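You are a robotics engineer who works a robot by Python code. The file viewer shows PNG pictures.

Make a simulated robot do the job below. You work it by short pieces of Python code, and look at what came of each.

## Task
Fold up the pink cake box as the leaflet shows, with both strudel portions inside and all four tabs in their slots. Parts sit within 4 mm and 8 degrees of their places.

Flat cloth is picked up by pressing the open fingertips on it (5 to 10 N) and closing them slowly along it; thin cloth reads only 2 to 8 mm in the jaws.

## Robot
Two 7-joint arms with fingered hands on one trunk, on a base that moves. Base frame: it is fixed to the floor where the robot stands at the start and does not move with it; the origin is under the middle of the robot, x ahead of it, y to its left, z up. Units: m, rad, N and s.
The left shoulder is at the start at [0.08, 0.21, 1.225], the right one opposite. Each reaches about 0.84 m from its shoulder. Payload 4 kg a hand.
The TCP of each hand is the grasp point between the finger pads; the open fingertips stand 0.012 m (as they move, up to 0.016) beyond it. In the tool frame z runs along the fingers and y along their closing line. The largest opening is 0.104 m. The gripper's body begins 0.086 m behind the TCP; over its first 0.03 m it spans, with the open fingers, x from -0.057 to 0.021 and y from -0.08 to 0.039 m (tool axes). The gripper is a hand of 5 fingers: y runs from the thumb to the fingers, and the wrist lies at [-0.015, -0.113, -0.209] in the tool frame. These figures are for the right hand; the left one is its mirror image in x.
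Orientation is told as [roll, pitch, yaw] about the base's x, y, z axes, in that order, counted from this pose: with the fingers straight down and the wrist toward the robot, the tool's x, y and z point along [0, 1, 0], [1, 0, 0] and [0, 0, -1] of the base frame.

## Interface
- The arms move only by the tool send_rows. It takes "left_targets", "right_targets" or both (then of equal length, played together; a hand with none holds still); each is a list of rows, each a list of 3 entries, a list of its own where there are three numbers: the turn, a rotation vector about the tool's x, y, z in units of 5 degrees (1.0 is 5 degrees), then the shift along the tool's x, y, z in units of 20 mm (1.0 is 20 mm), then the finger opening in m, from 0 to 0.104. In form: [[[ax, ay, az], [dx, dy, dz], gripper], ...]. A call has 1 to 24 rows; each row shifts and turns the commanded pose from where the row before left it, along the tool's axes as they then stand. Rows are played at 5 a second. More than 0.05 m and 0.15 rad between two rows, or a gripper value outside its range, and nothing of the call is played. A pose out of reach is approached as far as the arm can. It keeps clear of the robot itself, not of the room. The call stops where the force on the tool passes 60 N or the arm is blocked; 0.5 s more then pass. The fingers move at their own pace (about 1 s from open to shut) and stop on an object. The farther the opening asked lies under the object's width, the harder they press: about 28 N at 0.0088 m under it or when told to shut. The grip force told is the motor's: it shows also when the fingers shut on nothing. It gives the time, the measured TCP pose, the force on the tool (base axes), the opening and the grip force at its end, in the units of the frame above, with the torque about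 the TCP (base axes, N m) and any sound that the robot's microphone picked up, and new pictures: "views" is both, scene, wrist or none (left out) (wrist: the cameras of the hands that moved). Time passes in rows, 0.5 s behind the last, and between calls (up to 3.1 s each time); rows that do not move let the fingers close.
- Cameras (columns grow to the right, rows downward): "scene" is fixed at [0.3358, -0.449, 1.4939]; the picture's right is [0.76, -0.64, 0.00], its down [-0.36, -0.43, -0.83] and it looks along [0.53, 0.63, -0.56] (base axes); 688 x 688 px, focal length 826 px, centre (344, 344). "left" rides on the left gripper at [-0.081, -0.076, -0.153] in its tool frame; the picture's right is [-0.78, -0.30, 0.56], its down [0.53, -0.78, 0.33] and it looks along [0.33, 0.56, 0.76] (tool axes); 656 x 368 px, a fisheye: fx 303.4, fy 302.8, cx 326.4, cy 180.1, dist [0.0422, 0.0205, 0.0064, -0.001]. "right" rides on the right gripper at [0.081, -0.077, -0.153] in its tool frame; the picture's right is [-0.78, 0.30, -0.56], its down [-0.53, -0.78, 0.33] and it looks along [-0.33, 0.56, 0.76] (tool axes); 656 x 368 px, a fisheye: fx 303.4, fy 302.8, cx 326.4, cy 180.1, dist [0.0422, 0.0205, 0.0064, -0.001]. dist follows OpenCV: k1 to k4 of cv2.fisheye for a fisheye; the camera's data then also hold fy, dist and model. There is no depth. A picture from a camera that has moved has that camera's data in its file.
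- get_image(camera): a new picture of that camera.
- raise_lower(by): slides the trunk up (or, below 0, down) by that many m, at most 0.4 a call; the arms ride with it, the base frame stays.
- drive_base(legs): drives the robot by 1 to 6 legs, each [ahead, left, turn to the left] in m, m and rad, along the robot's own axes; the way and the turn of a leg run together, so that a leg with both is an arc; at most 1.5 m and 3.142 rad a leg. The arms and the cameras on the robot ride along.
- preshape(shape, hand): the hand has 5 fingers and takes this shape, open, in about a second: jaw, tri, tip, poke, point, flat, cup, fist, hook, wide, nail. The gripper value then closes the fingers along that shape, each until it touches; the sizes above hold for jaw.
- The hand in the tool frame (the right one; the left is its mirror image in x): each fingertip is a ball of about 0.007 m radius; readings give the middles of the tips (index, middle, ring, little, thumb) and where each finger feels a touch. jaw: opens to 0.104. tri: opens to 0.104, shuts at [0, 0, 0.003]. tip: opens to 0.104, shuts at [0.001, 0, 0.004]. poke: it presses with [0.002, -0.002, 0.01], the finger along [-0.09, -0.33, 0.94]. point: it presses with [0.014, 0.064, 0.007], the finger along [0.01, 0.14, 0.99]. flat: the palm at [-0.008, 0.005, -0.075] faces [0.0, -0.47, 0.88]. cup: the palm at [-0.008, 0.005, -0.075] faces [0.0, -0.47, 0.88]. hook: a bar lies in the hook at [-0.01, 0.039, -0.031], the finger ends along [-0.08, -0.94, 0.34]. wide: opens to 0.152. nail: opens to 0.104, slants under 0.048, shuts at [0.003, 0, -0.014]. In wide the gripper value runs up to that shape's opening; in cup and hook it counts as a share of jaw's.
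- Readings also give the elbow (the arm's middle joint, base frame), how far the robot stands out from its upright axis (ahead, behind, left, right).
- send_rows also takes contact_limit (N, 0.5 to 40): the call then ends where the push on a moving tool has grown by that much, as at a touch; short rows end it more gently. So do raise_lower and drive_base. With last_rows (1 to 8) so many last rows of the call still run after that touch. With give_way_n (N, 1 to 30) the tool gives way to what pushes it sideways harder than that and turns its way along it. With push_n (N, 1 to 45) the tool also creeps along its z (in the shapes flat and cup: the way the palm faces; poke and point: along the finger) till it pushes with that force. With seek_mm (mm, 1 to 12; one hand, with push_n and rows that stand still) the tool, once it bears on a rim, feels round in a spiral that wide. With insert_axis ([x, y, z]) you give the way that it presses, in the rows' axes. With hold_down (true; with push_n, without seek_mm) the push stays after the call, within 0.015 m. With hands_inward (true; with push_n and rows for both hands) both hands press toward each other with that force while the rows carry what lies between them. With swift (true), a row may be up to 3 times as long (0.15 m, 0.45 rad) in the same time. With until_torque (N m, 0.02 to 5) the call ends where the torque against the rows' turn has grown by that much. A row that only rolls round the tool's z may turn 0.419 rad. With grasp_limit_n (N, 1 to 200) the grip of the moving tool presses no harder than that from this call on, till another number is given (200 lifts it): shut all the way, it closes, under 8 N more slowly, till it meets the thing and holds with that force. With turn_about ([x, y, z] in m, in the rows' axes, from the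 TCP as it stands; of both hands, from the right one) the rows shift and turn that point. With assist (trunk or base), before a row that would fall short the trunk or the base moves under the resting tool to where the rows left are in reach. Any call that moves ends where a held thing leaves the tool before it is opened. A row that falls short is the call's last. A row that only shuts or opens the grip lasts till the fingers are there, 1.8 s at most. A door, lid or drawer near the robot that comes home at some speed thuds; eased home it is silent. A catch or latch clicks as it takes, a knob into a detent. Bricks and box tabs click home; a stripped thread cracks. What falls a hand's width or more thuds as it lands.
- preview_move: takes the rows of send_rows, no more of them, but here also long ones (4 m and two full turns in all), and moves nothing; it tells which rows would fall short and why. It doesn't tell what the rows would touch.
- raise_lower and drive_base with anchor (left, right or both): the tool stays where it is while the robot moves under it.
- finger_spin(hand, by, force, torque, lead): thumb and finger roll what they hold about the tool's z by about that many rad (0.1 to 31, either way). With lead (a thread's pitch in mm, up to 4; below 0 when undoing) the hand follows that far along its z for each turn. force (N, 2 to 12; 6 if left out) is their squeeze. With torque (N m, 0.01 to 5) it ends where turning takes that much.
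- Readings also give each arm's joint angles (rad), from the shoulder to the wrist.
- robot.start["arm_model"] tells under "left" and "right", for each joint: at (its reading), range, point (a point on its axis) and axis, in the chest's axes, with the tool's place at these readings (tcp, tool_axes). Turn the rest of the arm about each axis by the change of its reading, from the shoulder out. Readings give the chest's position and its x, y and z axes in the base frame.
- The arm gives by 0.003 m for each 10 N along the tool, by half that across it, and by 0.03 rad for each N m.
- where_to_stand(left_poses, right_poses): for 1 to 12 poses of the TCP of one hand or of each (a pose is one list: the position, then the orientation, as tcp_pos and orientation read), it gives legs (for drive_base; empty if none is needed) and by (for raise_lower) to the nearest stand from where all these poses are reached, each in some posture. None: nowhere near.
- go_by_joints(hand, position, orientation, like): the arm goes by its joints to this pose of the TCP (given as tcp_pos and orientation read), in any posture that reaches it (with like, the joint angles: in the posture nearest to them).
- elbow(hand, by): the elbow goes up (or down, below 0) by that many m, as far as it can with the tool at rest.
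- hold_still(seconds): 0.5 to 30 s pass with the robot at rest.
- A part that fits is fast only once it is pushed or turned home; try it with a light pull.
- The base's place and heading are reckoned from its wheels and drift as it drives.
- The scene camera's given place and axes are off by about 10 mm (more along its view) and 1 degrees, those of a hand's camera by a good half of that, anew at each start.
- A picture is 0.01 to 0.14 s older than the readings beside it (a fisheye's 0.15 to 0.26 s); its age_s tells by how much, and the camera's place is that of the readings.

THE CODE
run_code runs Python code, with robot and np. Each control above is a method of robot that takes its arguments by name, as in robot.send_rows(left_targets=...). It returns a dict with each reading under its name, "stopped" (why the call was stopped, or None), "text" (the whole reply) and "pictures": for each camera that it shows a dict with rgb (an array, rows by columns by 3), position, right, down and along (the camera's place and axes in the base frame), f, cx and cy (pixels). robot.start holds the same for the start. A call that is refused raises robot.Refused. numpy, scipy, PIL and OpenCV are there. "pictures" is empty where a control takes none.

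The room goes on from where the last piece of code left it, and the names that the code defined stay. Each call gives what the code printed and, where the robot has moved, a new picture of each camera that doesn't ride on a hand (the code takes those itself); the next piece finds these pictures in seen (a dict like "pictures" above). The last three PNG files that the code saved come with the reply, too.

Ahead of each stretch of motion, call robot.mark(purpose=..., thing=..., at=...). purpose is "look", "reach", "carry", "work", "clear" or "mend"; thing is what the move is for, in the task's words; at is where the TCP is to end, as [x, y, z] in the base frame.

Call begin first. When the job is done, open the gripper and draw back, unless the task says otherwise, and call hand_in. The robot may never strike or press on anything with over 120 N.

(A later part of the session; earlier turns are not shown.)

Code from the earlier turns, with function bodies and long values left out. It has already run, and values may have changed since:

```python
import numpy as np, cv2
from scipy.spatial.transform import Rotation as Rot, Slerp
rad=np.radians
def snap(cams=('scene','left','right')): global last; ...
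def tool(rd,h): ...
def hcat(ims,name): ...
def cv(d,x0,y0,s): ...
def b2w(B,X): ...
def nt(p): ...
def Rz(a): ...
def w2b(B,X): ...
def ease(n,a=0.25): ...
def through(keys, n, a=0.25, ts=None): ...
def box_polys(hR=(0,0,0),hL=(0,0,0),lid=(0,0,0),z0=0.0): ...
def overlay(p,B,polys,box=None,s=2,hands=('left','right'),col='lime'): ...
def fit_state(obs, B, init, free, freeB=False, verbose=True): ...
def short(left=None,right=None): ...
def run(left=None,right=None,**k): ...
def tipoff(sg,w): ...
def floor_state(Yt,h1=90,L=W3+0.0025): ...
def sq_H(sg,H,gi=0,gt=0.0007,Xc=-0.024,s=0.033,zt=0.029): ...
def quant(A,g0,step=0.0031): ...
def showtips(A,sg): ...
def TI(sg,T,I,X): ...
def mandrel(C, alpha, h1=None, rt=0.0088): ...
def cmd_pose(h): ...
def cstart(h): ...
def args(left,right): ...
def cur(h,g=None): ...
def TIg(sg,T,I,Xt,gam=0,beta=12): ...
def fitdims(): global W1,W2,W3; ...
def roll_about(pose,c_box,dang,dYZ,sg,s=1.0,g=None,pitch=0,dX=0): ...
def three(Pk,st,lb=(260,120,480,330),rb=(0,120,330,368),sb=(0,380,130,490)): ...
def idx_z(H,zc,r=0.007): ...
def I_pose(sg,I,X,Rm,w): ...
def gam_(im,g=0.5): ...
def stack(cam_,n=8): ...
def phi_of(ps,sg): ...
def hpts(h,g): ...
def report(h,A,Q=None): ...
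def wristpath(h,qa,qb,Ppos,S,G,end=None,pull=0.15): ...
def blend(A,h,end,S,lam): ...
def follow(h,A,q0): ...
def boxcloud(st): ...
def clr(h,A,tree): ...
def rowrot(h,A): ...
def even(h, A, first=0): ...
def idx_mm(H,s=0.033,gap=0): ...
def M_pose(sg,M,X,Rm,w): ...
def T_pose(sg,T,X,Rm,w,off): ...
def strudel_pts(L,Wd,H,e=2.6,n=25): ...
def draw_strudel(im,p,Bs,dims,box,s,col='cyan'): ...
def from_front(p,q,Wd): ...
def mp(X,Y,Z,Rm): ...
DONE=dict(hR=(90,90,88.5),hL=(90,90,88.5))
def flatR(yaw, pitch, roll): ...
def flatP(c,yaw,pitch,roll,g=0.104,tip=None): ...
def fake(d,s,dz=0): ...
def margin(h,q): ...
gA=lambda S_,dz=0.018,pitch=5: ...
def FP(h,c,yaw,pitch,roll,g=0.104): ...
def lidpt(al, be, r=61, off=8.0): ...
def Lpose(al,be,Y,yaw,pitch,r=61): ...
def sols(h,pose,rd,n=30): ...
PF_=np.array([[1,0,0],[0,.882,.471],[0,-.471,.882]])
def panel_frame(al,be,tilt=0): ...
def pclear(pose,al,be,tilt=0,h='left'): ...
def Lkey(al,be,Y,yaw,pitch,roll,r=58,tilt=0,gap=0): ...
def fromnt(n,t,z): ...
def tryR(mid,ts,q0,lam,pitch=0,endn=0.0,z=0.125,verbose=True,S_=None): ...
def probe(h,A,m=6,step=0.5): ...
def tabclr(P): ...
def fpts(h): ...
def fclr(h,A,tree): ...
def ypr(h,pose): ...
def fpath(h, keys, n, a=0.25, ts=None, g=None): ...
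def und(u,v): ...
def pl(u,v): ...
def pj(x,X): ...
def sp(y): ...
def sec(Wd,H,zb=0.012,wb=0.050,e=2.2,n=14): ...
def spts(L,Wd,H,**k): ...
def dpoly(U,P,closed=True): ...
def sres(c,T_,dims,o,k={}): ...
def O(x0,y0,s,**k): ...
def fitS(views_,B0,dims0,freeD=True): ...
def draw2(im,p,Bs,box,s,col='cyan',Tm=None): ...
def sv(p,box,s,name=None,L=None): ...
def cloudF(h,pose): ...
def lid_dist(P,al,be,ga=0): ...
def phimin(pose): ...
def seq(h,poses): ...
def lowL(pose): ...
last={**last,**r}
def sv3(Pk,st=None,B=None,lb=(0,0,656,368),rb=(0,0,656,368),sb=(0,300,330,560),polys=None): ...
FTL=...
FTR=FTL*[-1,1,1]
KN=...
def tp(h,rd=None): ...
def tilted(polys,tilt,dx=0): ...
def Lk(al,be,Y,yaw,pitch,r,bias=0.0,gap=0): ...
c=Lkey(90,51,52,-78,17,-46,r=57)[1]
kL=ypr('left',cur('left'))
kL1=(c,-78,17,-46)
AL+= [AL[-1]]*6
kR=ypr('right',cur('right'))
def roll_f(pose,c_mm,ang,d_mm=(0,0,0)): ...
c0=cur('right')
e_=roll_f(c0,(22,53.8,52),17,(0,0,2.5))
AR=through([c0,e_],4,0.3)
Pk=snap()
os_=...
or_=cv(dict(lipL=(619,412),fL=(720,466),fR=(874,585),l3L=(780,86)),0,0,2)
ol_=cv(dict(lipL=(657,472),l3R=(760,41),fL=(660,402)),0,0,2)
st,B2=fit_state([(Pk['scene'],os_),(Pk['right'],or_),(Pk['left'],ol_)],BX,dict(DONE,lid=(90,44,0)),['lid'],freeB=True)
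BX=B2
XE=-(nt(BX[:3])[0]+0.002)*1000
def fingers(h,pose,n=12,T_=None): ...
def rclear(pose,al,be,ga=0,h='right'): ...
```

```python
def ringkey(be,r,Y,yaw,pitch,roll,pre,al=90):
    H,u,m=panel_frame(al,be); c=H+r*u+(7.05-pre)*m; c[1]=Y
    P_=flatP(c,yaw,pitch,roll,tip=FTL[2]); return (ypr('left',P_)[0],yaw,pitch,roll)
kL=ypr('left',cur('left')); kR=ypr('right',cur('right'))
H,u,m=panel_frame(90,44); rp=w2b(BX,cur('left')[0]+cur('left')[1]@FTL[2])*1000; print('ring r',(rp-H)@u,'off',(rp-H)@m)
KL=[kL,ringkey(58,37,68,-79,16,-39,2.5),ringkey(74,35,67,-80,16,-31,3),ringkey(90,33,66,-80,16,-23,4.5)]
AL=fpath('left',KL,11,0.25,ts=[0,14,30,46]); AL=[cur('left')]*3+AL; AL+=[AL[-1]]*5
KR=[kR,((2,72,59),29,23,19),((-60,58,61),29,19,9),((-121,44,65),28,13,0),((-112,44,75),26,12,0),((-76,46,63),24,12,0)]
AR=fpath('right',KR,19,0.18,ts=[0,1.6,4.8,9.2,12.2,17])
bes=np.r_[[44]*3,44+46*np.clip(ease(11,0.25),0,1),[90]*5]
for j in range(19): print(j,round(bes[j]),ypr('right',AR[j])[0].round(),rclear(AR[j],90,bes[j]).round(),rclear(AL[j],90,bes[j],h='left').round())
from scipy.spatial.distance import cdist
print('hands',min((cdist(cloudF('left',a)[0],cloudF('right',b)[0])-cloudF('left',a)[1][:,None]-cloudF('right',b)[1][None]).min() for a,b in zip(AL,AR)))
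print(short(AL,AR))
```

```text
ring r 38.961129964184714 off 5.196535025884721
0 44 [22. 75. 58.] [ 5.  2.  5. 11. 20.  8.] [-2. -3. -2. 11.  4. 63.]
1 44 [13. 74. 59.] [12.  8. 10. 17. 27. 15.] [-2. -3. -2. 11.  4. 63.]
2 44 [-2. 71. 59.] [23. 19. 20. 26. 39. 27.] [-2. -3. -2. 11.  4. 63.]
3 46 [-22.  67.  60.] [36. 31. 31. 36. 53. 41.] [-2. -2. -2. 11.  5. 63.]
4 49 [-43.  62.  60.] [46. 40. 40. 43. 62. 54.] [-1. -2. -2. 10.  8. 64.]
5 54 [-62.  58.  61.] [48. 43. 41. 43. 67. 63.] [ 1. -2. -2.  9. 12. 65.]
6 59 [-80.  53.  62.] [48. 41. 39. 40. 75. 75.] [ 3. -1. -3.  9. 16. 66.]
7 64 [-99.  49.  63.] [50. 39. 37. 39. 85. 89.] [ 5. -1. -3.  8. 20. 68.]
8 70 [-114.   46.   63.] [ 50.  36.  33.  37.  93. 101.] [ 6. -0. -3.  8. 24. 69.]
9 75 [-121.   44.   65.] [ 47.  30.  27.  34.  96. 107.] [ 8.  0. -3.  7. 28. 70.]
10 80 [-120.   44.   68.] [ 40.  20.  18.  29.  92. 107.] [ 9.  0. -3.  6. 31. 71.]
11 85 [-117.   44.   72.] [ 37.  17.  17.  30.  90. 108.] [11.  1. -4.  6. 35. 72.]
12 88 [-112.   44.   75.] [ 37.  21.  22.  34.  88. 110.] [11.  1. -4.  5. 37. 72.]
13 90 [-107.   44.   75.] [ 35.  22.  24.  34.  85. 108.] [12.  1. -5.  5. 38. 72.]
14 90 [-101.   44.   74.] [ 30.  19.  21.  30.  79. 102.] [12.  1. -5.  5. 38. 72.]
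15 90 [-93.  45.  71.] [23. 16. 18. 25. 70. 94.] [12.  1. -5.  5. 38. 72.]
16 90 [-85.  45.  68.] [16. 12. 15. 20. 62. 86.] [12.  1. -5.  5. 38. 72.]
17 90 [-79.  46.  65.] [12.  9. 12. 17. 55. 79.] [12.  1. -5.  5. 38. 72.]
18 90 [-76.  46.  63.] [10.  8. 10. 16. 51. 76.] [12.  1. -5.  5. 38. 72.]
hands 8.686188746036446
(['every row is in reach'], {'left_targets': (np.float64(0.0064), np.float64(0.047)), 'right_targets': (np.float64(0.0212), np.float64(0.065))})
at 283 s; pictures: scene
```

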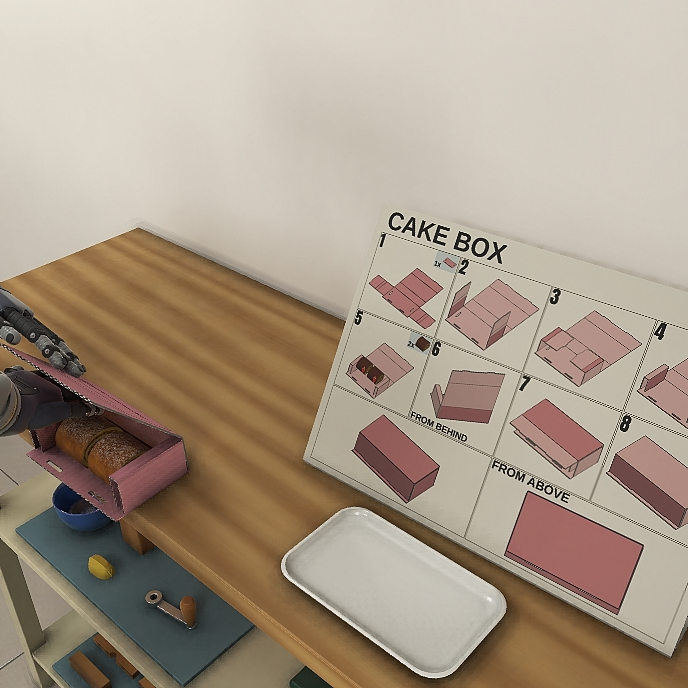

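```python
KR[-1]=((-76,46,66),24,12,0); KR[-2]=((-112,44,77),26,12,0)
AR=fpath('right',KR,19,0.18,ts=[0,1.6,4.8,9.2,12.2,17])
robot.mark(purpose='work',thing='lid of the cake box',at=[float(x) for x in AL[-1][0]])
r=run(AL,AR)
print(tp('left'),tp('right'))
Pk=snap(); sv3(Pk,st=dict(DONE,lid=(90,90,0)),sb=(0,300,240,540))
```

```text
left miss mm [1.2 0.4 2.5] deg [-0.1  0.1 -0.1]
  right miss mm [ 1.2 -2.  -1.4] deg [-0.3 -0.3  0.2]
t 287.5 stopped: None
  left nt [-0.0286  0.3554  0.8881] F [1.0, 0.9, 3.6] T [-0.2, -0.22, 0.12] w 0.0003 grip 0.2 q [0.483, 0.38, -0.44, 1.541, 1.096, -1.778, -0.831]
  right nt [-0.1364  0.2246  0.8784] F [-0.2, 0.6, 1.2] T [0.0, 0.0, -0.01] w 0.0001 grip 0.1 q [-1.141, -0.583, 0.185, 2.286, -0.436, -0.932, 0.679]
  > left_touch: [-, [0.0121, 0.1041, -0.0137], [0.0347, 0.0986, -0.0232], -, -]
  > left joints allow a turn about the tool's z of: [2.443, -1.745]
  > right joints allow a turn about the tool's z of: [1.222, -1.396]
[[-25.5  56.   70.8]
 [ -3.8  50.9  59.1]
 [ 17.1  64.8  56.2]
 [ 30.1  96.7  52.3]
 [-58.1  90.7  95.1]] [[ -94.7   60.7   65.8]
 [ -75.6   43.4   65.3]
 [ -74.2   20.2   68.1]
 [ -87.6  -10.    73. ]
 [-147.    67.    77.3]]
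at 287 s; pictures: scene, a.png, b.png, c.png
```

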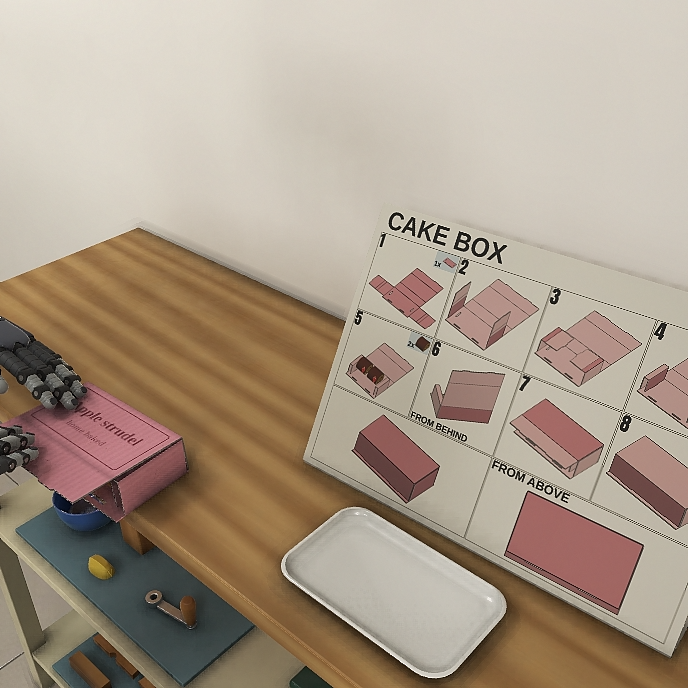

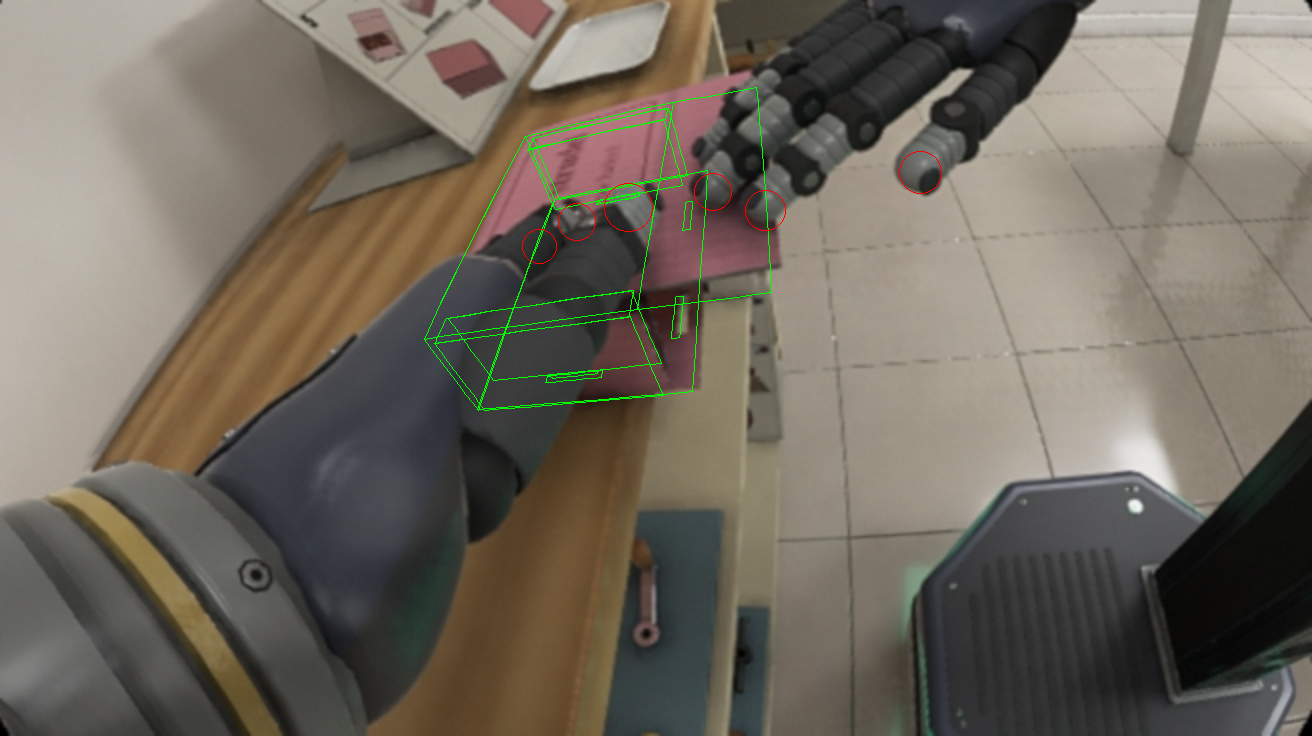

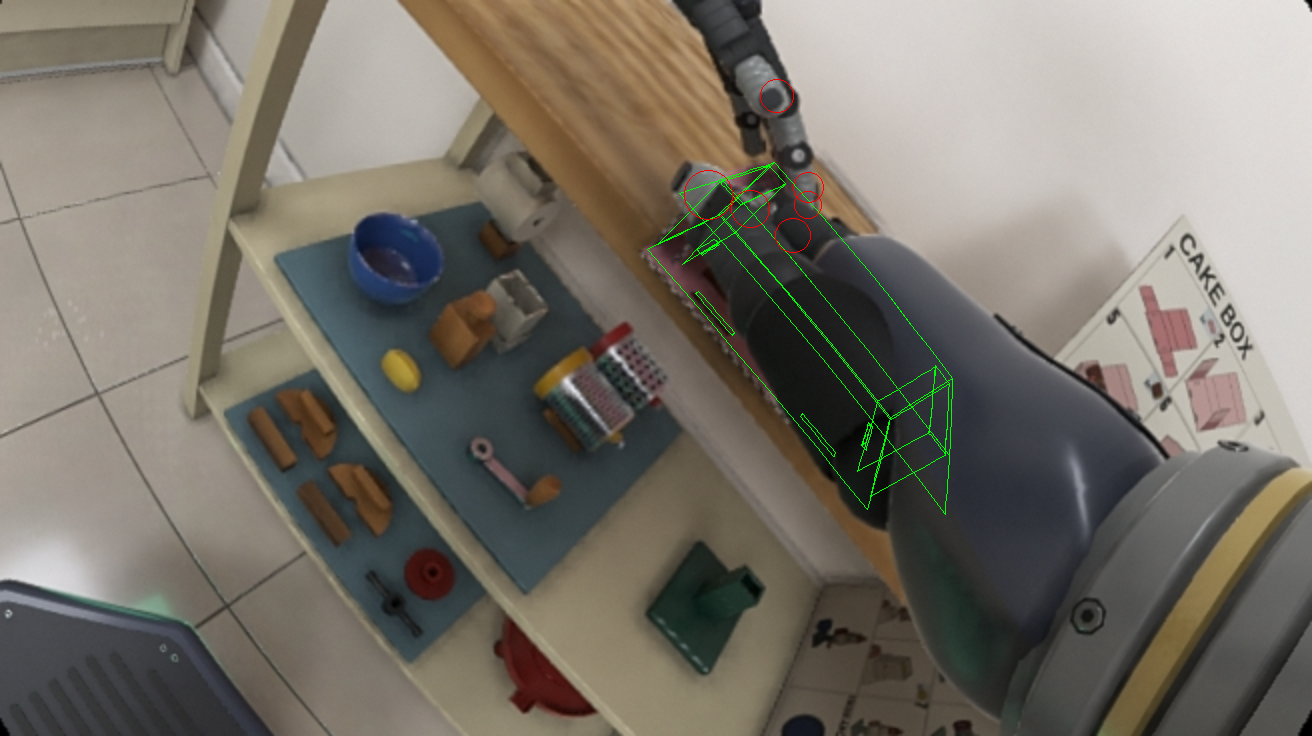

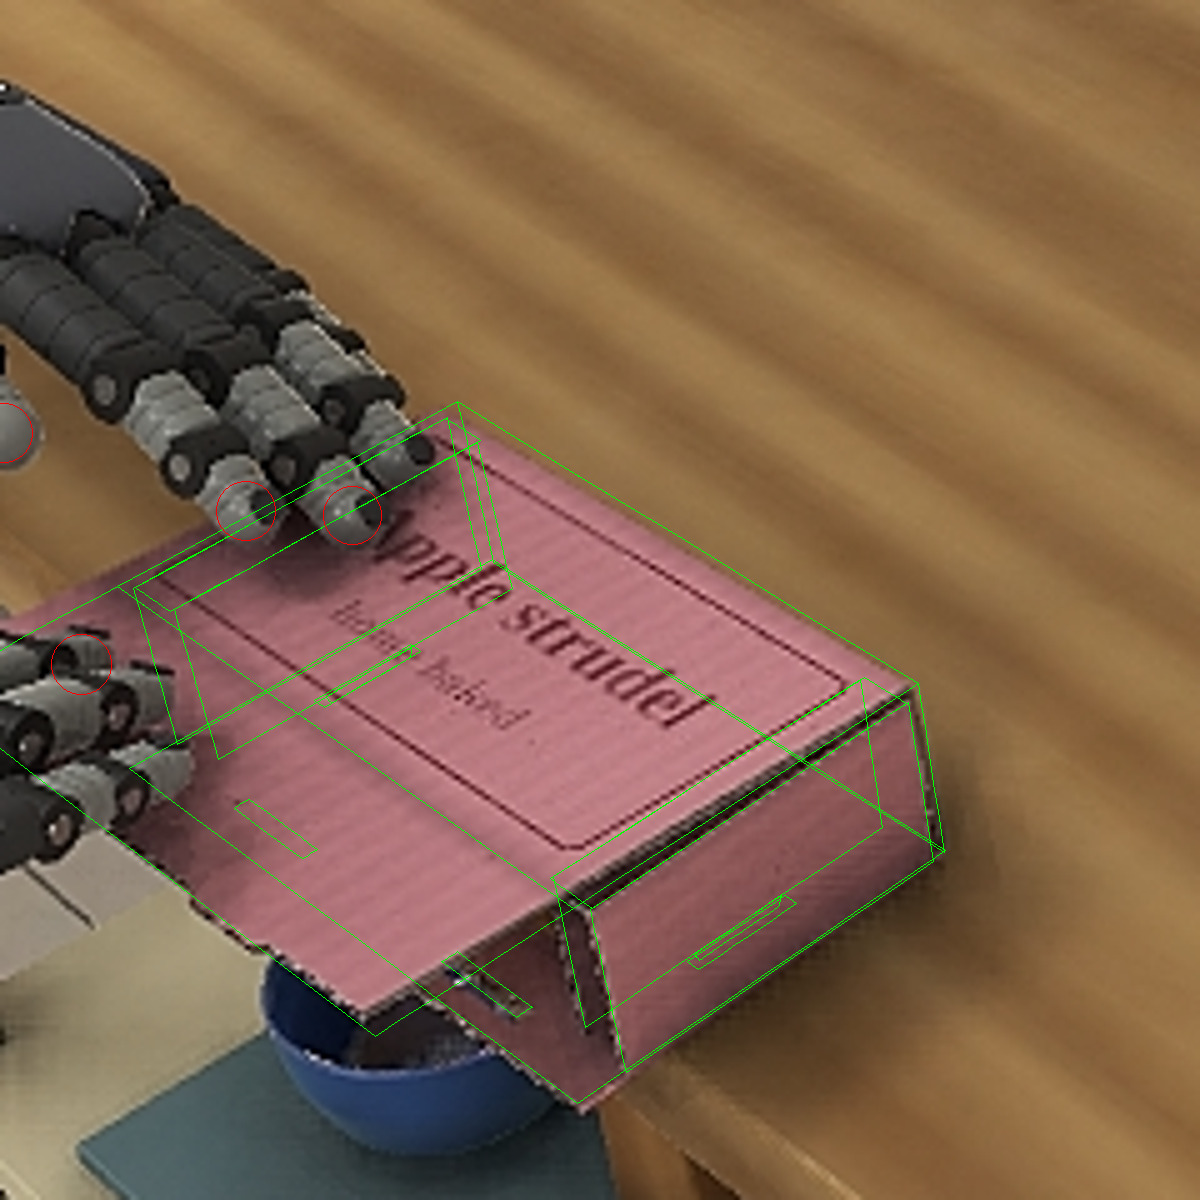

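```python
os_=cv(dict(lipR=(584,1112),l0R=(939,852),l1R=(911,688),l3R=(362,1015),l1L=(447,415)),0,300,5)
or_=cv(dict(lipL=(642,254)),0,0,2)
ol_=cv(dict(lipL=(700,388),l3L=(779,266),l3R=(751,72),l1R=(523,134),fL=(684,315)),0,0,2)
st,B2=fit_state([(Pk['scene'],os_),(Pk['right'],or_),(Pk['left'],ol_)],BX,dict(DONE,lid=(90,87,0)),['lid'],freeB=True)
print(w2b(BX,B2[:3])*1000,np.degrees(B2[3]-BX[3]))
BX=B2; XE=-(nt(BX[:3])[0]+0.002)*1000; print(XE); print(tp('left'),tp('right'))
print(ypr('left',cur('left')),ypr('left',tool(last,'left')),ypr('right',cur('right')))
for yaw,pitch,roll,c in [(-80,16,-41,(38,40,55)),(-85,14,-41,(38,40,55)),(-85,14,-45,(39,40,55)),(-88,12,-43,(38,40,55))]:
    P_=FP('left',c,yaw,pitch,roll); print(yaw,pitch,roll,fingers('left',P_)[0][:,0].round(1).tolist(),rclear(P_,90,90,h='left').round(1),seq('left',[P_]))
hcat([overlay(Pk['left'],BX,box_polys(**st),(240,20,420,220),5),overlay(Pk['scene'],BX,box_polys(**st),(0,360,200,540),5)],'a.png')
```

```text
{'lid': [90.6, 85.8, -0.0]} sd [  0.5  64.5 189.3] rms 0.75 B [0.029  0.2157 0.8614] 3.11
[-2.74492139 -0.76528457  0.        ] 1.1199502974189828
-31.012899939392156
[[-21.6  57.2  70.8]
 [ -0.   51.7  59.1]
 [ 21.1  65.1  56.2]
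 [ 34.7  96.9  52.3]
 [-53.5  92.5  95.1]] [[ -90.7   63.2   65.8]
 [ -72.    45.6   65.3]
 [ -71.1   22.4   68.1]
 [ -85.    -7.6   73. ]
 [-142.9   70.5   77.3]]
(array([-1.07905265, 52.4451037 , 56.16331938]), np.float64(-81.25357338935454), np.float64(15.890169177519388), np.float64(-23.13947818298473)) (array([ 0.14552032, 51.87328764, 58.58143723]), np.float64(-81.25357338935454), np.float64(15.890169177519388), np.float64(-23.13947818298473)) (array([-71.86996035,  48.18721759,  66.19857624]), np.float64(23.01161607642645), np.float64(11.944764560831205), np.float64(-0.3937541116383305))
-80 16 -41 [[19.7, 44.4, 71.8], [38.0, 40.0, 55.0], [52.0, 56.1, 44.2], [64.7, 87.2, 36.6], [-7.1, 77.3, 104.4]] [16.5 -0.3 -1.3 11.9 49.1 61.7] every row is in reach
-85 14 -41 [[20.1, 46.6, 71.6], [38.0, 40.0, 55.0], [53.4, 54.4, 43.7], [68.8, 84.0, 35.2], [-3.8, 82.8, 102.8]] [16.3 -0.3  0.4 15.7 47.5 60.7] every row is in reach
-85 14 -45 [[22.1, 46.4, 72.7], [39.0, 40.0, 55.0], [53.4, 54.6, 42.6], [67.6, 84.4, 32.9], [-0.2, 82.4, 105.3]] [17.4 -0.3  0.3 14.6 50.  60.5] every row is in reach
-88 12 -43 [[20.9, 48.0, 71.9], [38.0, 40.0, 55.0], [53.7, 53.3, 42.7], [70.0, 81.8, 32.6], [-0.3, 86.3, 102.4]] [16.6 -0.3  0.6 17.  47.2 59.4] every row is in reach
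at 287 s; pictures: scene, a.png
```

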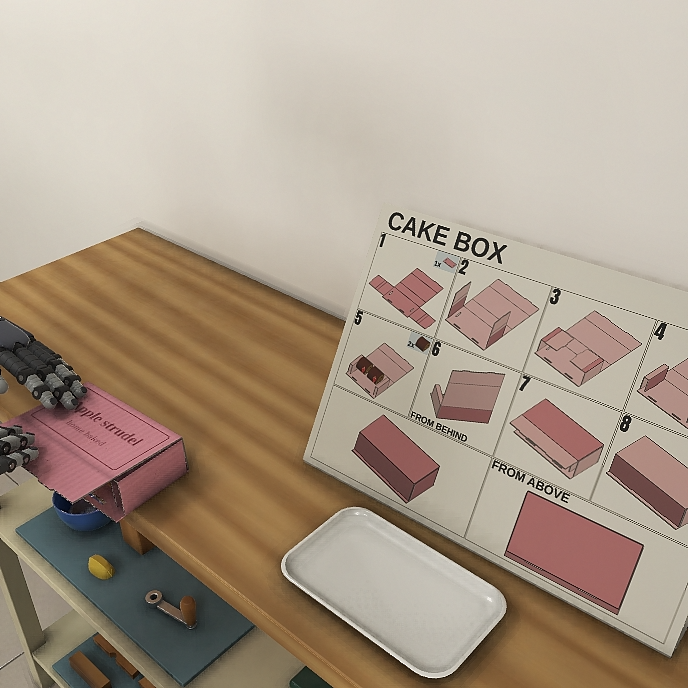

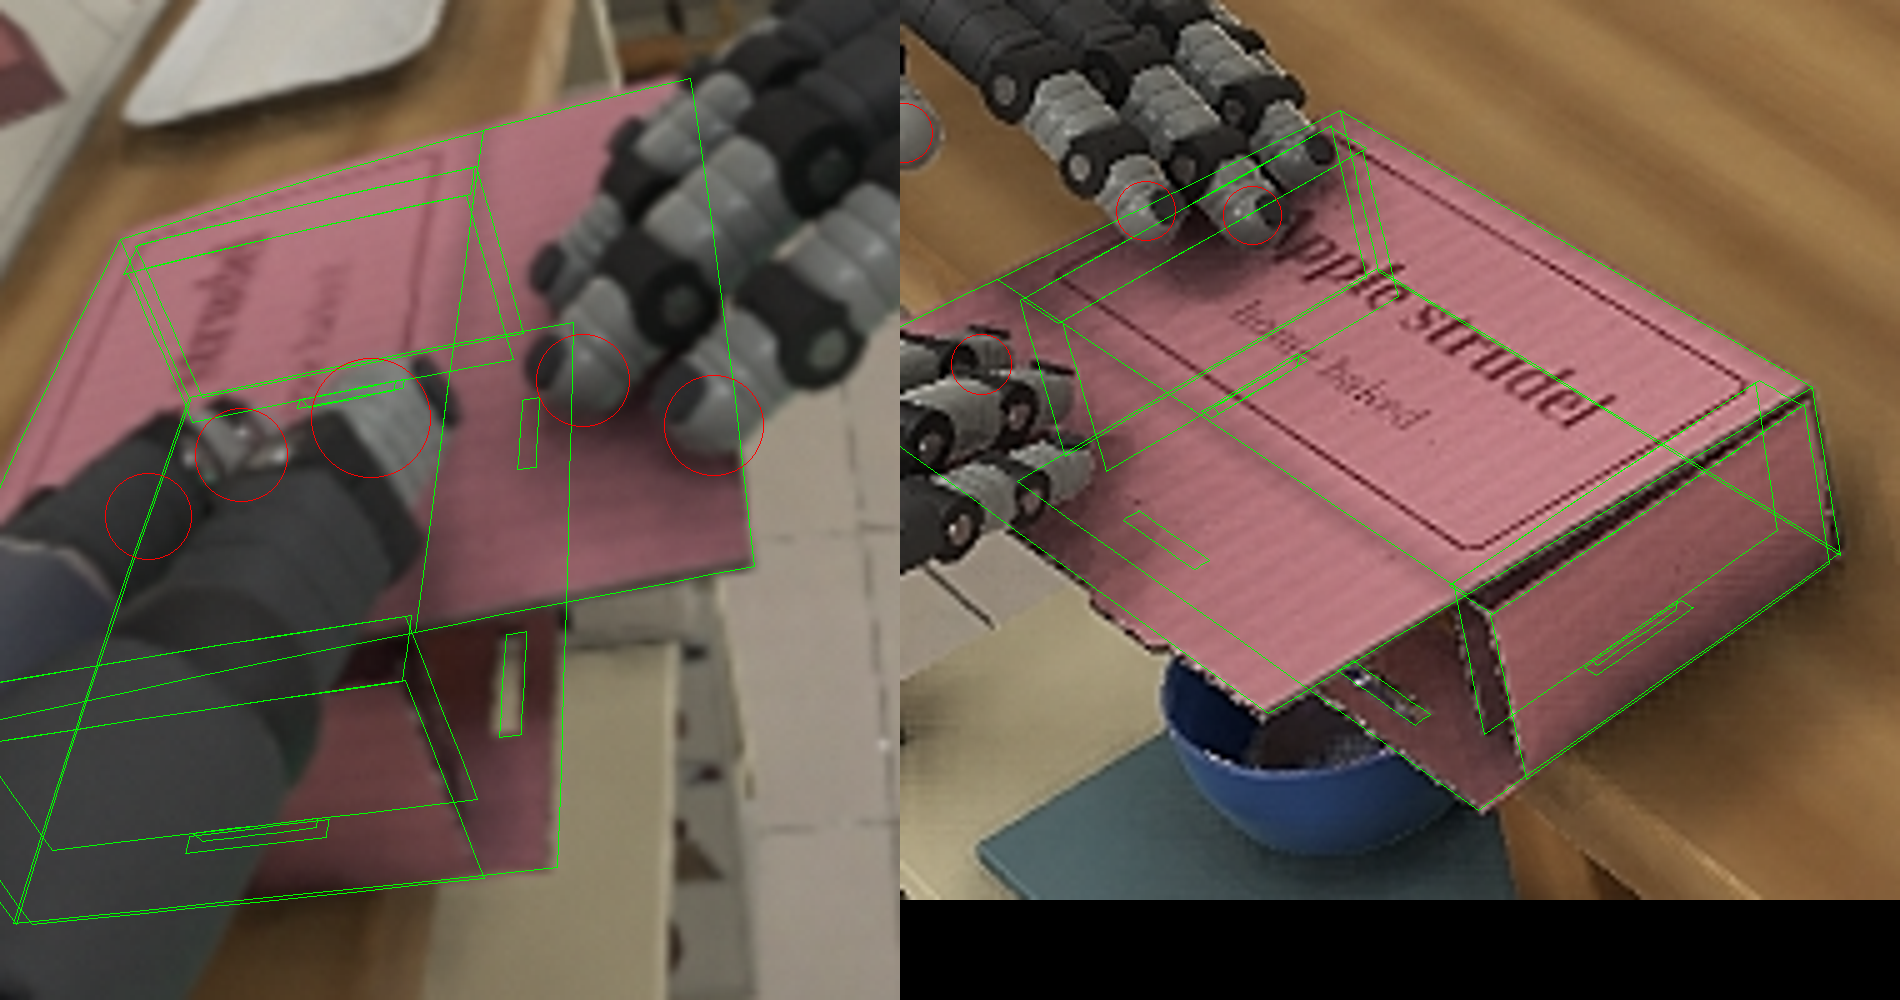

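```python
kL=ypr('left',cur('left')); kR=ypr('right',cur('right'))
KL=[kL,((12,47,65),-83,15,-23),((33,38,64.5),-85,14,-26),((41.5,33,58.5),-85,14,-38),((38.5,32,50.5),-85,14,-41)]
AL=fpath('left',KL,10,0.22,ts=[0,1.6,3.4,4.7,5.8]); AL=[cur('left')]*2+AL+[AL[-1]]*2
AR=fpath('right',[kR,((-80,46,58),23,12,4)],3,0.3); AR+=[AR[-1]]*11
for a in AL: print(rclear(a,90,88.5,h='left').round(1))
robot.mark(purpose='reach',thing='back edge of the cake box lid, to brace it',at=[float(x) for x in AL[-1][0]])
r=run(AL,AR)
print(tp('left'),tp('right'))
Pk=snap(); sv3(Pk,st=dict(DONE,lid=(90,89,0)),sb=(0,320,220,540),lb=(180,0,480,260))
```

```text
[10.1 -0.4 -5.2  5.8 35.7 72.7]
[10.1 -0.4 -5.2  5.8 35.7 72.7]
[12.3  1.8 -3.   5.2 37.6 73.3]
[16.4  6.1  1.2  4.8 41.3 74.1]
[19.1  8.8  3.8  4.5 43.4 73.4]
[19.3  8.9  3.8  6.8 43.3 70.8]
[19.7  9.   3.3 13.7 43.8 67.6]
[20.2  8.6  4.4 19.1 45.2 64.6]
[19.6  5.6  4.6 20.4 47.8 59.7]
[17.   1.4  4.3 19.6 46.9 55.7]
[13.2 -2.8  2.4 17.4 43.7 52.8]
[11.1 -5.   0.9 15.8 41.7 51.5]
[11.1 -5.   0.9 15.8 41.7 51.5]
[11.1 -5.   0.9 15.8 41.7 51.5]
  left miss mm [ 0.8 -2.2  1.5] deg [-0.3 -0.1 -0.3]
  right miss mm [-0.9 -1.2 -1.4] deg [0.2 0.1 0.2]
t 290.8 stopped: None
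  left nt [0.0021 0.3321 0.8916] F [0.3, 1.3, 3.8] T [-0.23, -0.17, 0.12] w 0.0003 grip 0.0 q [0.346, 0.579, -0.4, 1.171, 1.251, -1.778, -0.693]
  right nt [-0.1478  0.227   0.8712] F [-0.7, -0.6, 0.0] T [0.01, -0.04, 0.01] w 0.0001 grip 0.1 q [-1.134, -0.639, 0.164, 2.278, -0.443, -0.857, 0.782]
  > left_mean force: [0.33, 1.22, 2.52]
  > left_touch: [-, [0.0128, 0.1062, -0.0173], -, -, -]
  > right_mean force: [0.05, -0.48, 0.36]
  > right_touch: [-, [-0.0111, 0.1039, -0.0144], -, -, -]
  > left joints allow a turn about the tool's z of: [0.873, -3.142]
  > right joints allow a turn about the tool's z of: [1.222, -0.873]
[[ 21.1  35.7  70. ]
 [ 41.   28.3  55. ]
 [ 54.   44.4  41.2]
 [ 68.8  73.9  33.3]
 [ -3.1  72.7 100. ]] [[ -99.9   61.8   59.5]
 [ -81.7   44.2   57.4]
 [ -82.3   20.9   57.7]
 [ -95.    -9.4   61.3]
 [-151.6   68.8   73.1]]
at 291 s; pictures: scene, a.png, b.png, c.png
```

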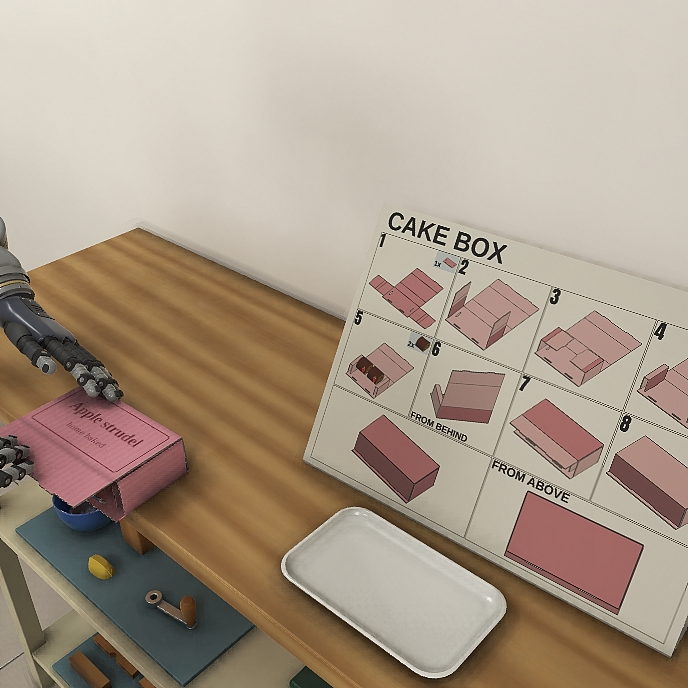

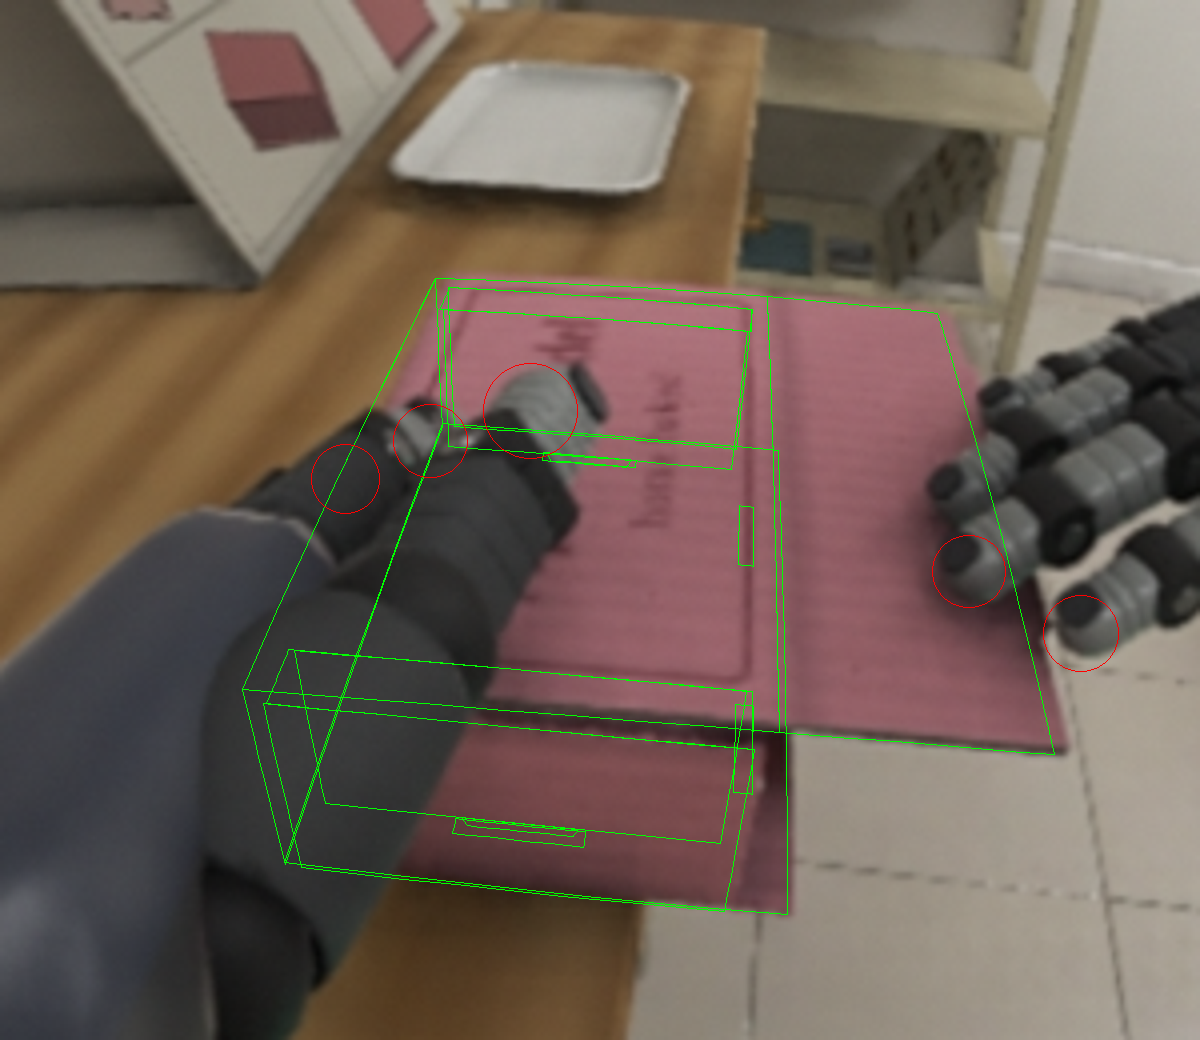

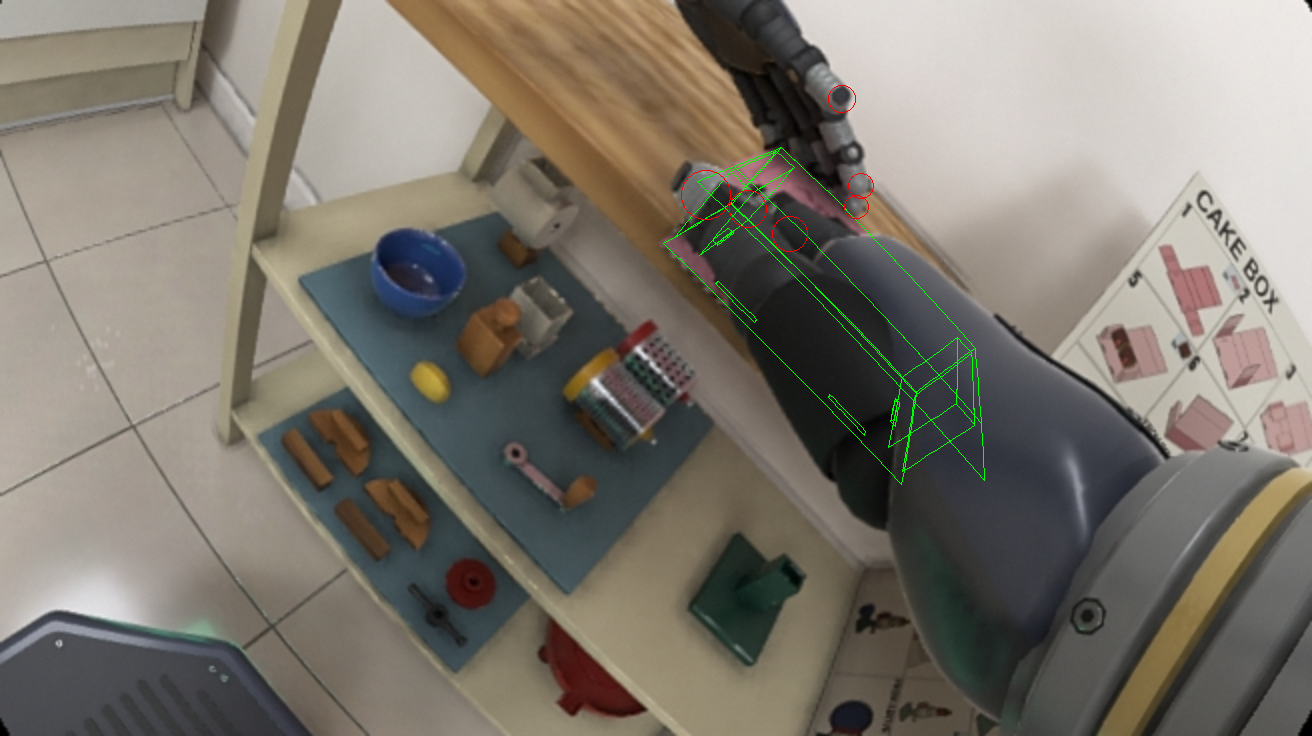

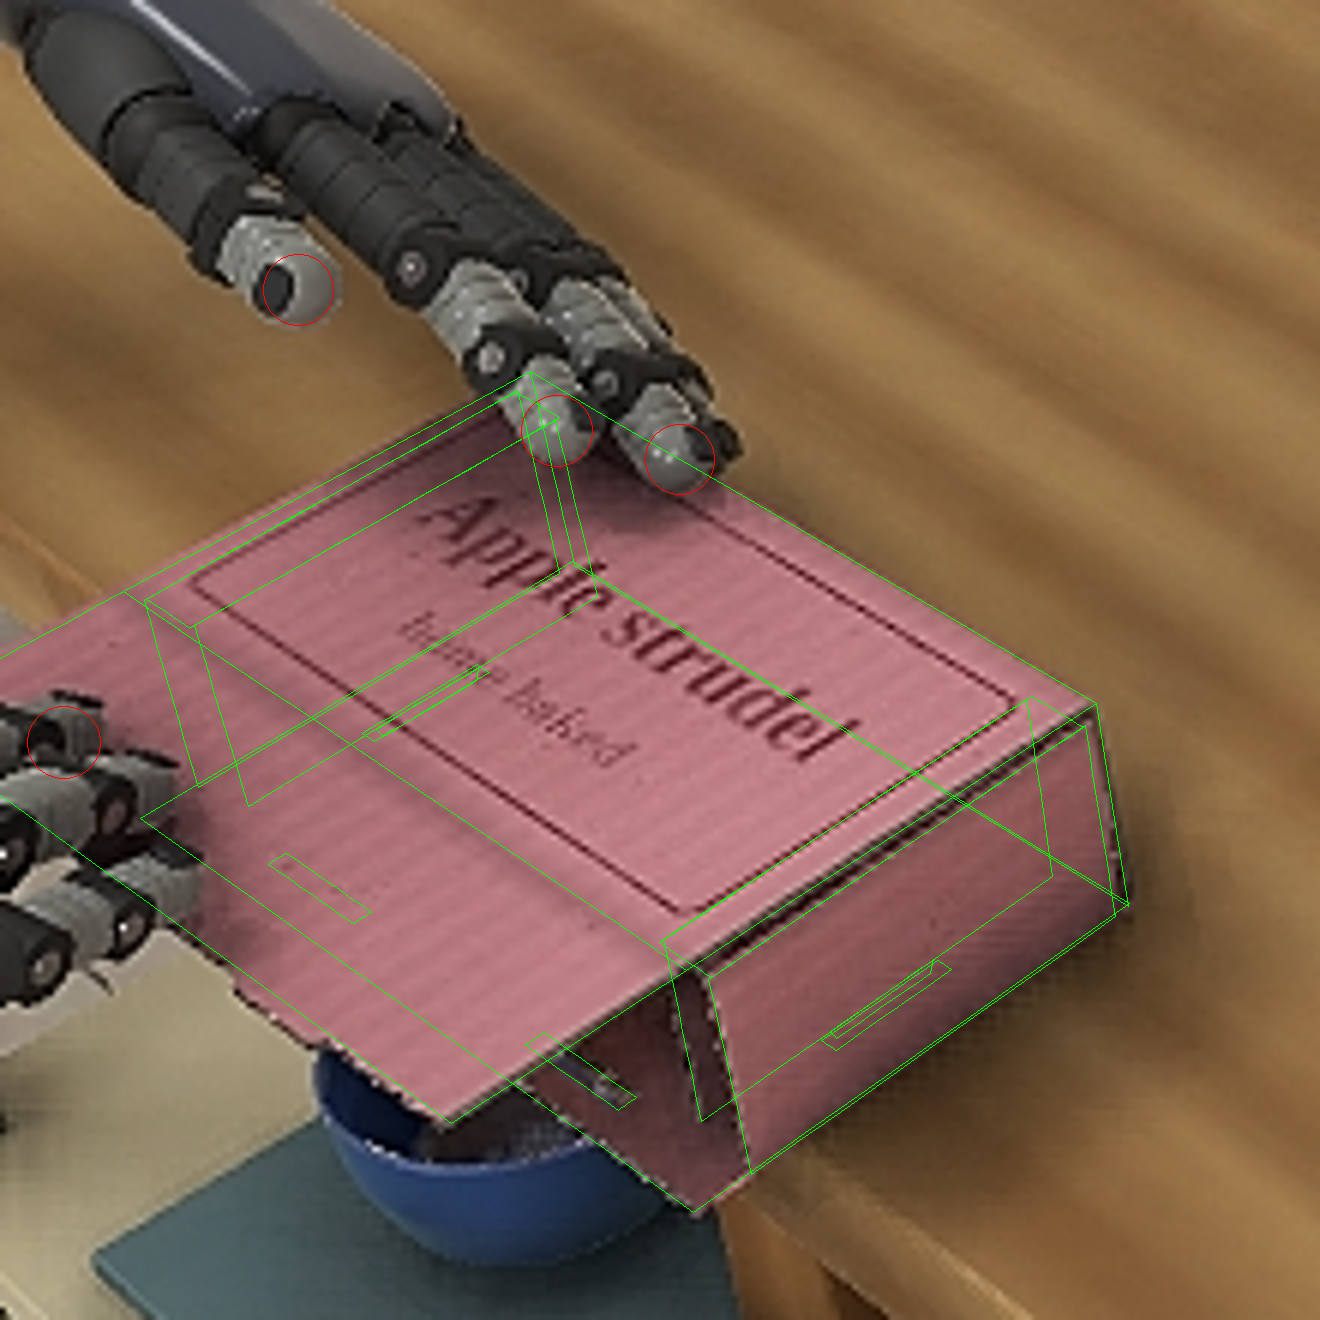

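```python
def flapkey(ga,a,lead,pitch,Y=45,yaw=23,hz=48.25,hx=-46.5):
    g=rad(ga); u=np.array([-np.cos(g),0,-np.sin(g)]); m=np.array([-np.sin(g),0,np.cos(g)]); c=np.array([hx,Y,hz])+a*u+(7.05-lead)*m
    return (c,yaw,pitch,0.42*pitch)
kL=ypr('left',cur('left')); kR=ypr('right',cur('right')); print(kL,kR)
KR=[kR,flapkey(0,34.5,4,11),flapkey(20,34.5,4.5,5),flapkey(40,33,4,-3),flapkey(57,31,3,-10),flapkey(69,27.5,2.5,-16)]
print([k[0].round(1) for k in KR])
AR=fpath('right',KR,14,0.2,ts=[0,0.7,2.1,3.5,4.7,5.7]); AR=[cur('right')]*2+AR+[AR[-1]]*2
kL1=(kL[0]+[-1.5,0.5,-5.5],*kL[1:]); kL2=(kL[0]+[-4,0.5,-5.5],*kL[1:])
AL=fpath('left',[kL,kL1],3,0); AL+=[AL[-1]]*4; AL+=fpath('left',[kL1,kL2],9,0); AL+=[AL[-1]]*2
robot.mark(purpose='work',thing='front flap of the cake box',at=[float(x) for x in AR[-1][0]])
r=run(AL,AR)
print(tp('left'),tp('right'))
Pk=snap(); sv3(Pk,st=dict(DONE,lid=(90,89,68)),sb=(0,350,200,540),lb=(250,40,450,260))
```

```text
(array([38.02968042, 31.71651558, 50.6876706 ]), np.float64(-85.27141155434398), np.float64(13.694043001426932), np.float64(-41.001075049946486)) (array([-80.31675843,  45.88861352,  57.89721459]), np.float64(23.209467842076833), np.float64(11.928193970538336), np.float64(4.219615884592181))
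[array([-80.3,  45.9,  57.9]), array([-81. ,  45. ,  51.3]), array([-79.8,  45. ,  38.8]), array([-73.7,  45. ,  29.4]), array([-66.8,  45. ,  24.5]), array([-60.6,  45. ,  24.2])]
  left miss mm [ 2.7 -0.4  5.3] deg [-0.9 -1.2  0.6]
  right miss mm [-3.6 -0.1  0. ] deg [-0.1 -0.6  0.2]
t 294.9 stopped: None
  left nt [1.000e-04 3.339e-01 8.896e-01] F [5.4, -1.4, 10.7] T [-0.73, -0.67, 0.26] w 0.0003 grip 0.0 q [0.354, 0.557, -0.394, 1.182, 1.257, -1.768, -0.717]
  right nt [-0.0951  0.2322  0.7974] F [-3.6, 0.1, 0.5] T [0.06, -0.35, 0.08] w 0.0001 grip 0.2 q [-0.962, -0.567, 0.016, 1.672, -2.03, -0.599, 2.084]
  > left_mean force: [4.88, -1.07, 9.47]
  > left_touch: [-, [0.0144, 0.106, -0.0168], -, -, -]
  > right_mean force: [-4.12, -0.4, 1.69]
  > right_touch: [-, [-0.0122, 0.1074, -0.0141], [-0.0339, 0.0982, -0.0177], -, -]
  > left joints allow a turn about the tool's z of: [0.873, -3.316]
  > right joints allow a turn about the tool's z of: [2.269, -2.618]
[[19.3 38.9 70.4]
 [38.3 32.3 53.6]
 [52.7 47.2 41.9]
 [67.3 76.7 33.7]
 [-5.8 76.2 99.2]] [[ -82.6   62.9   17.9]
 [ -65.9   46.    23.6]
 [ -65.3   22.9   22.8]
 [ -79.5   -8.3   21. ]
 [-134.    70.3    3.5]]
at 295 s; pictures: scene, a.png, b.png, c.png
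```

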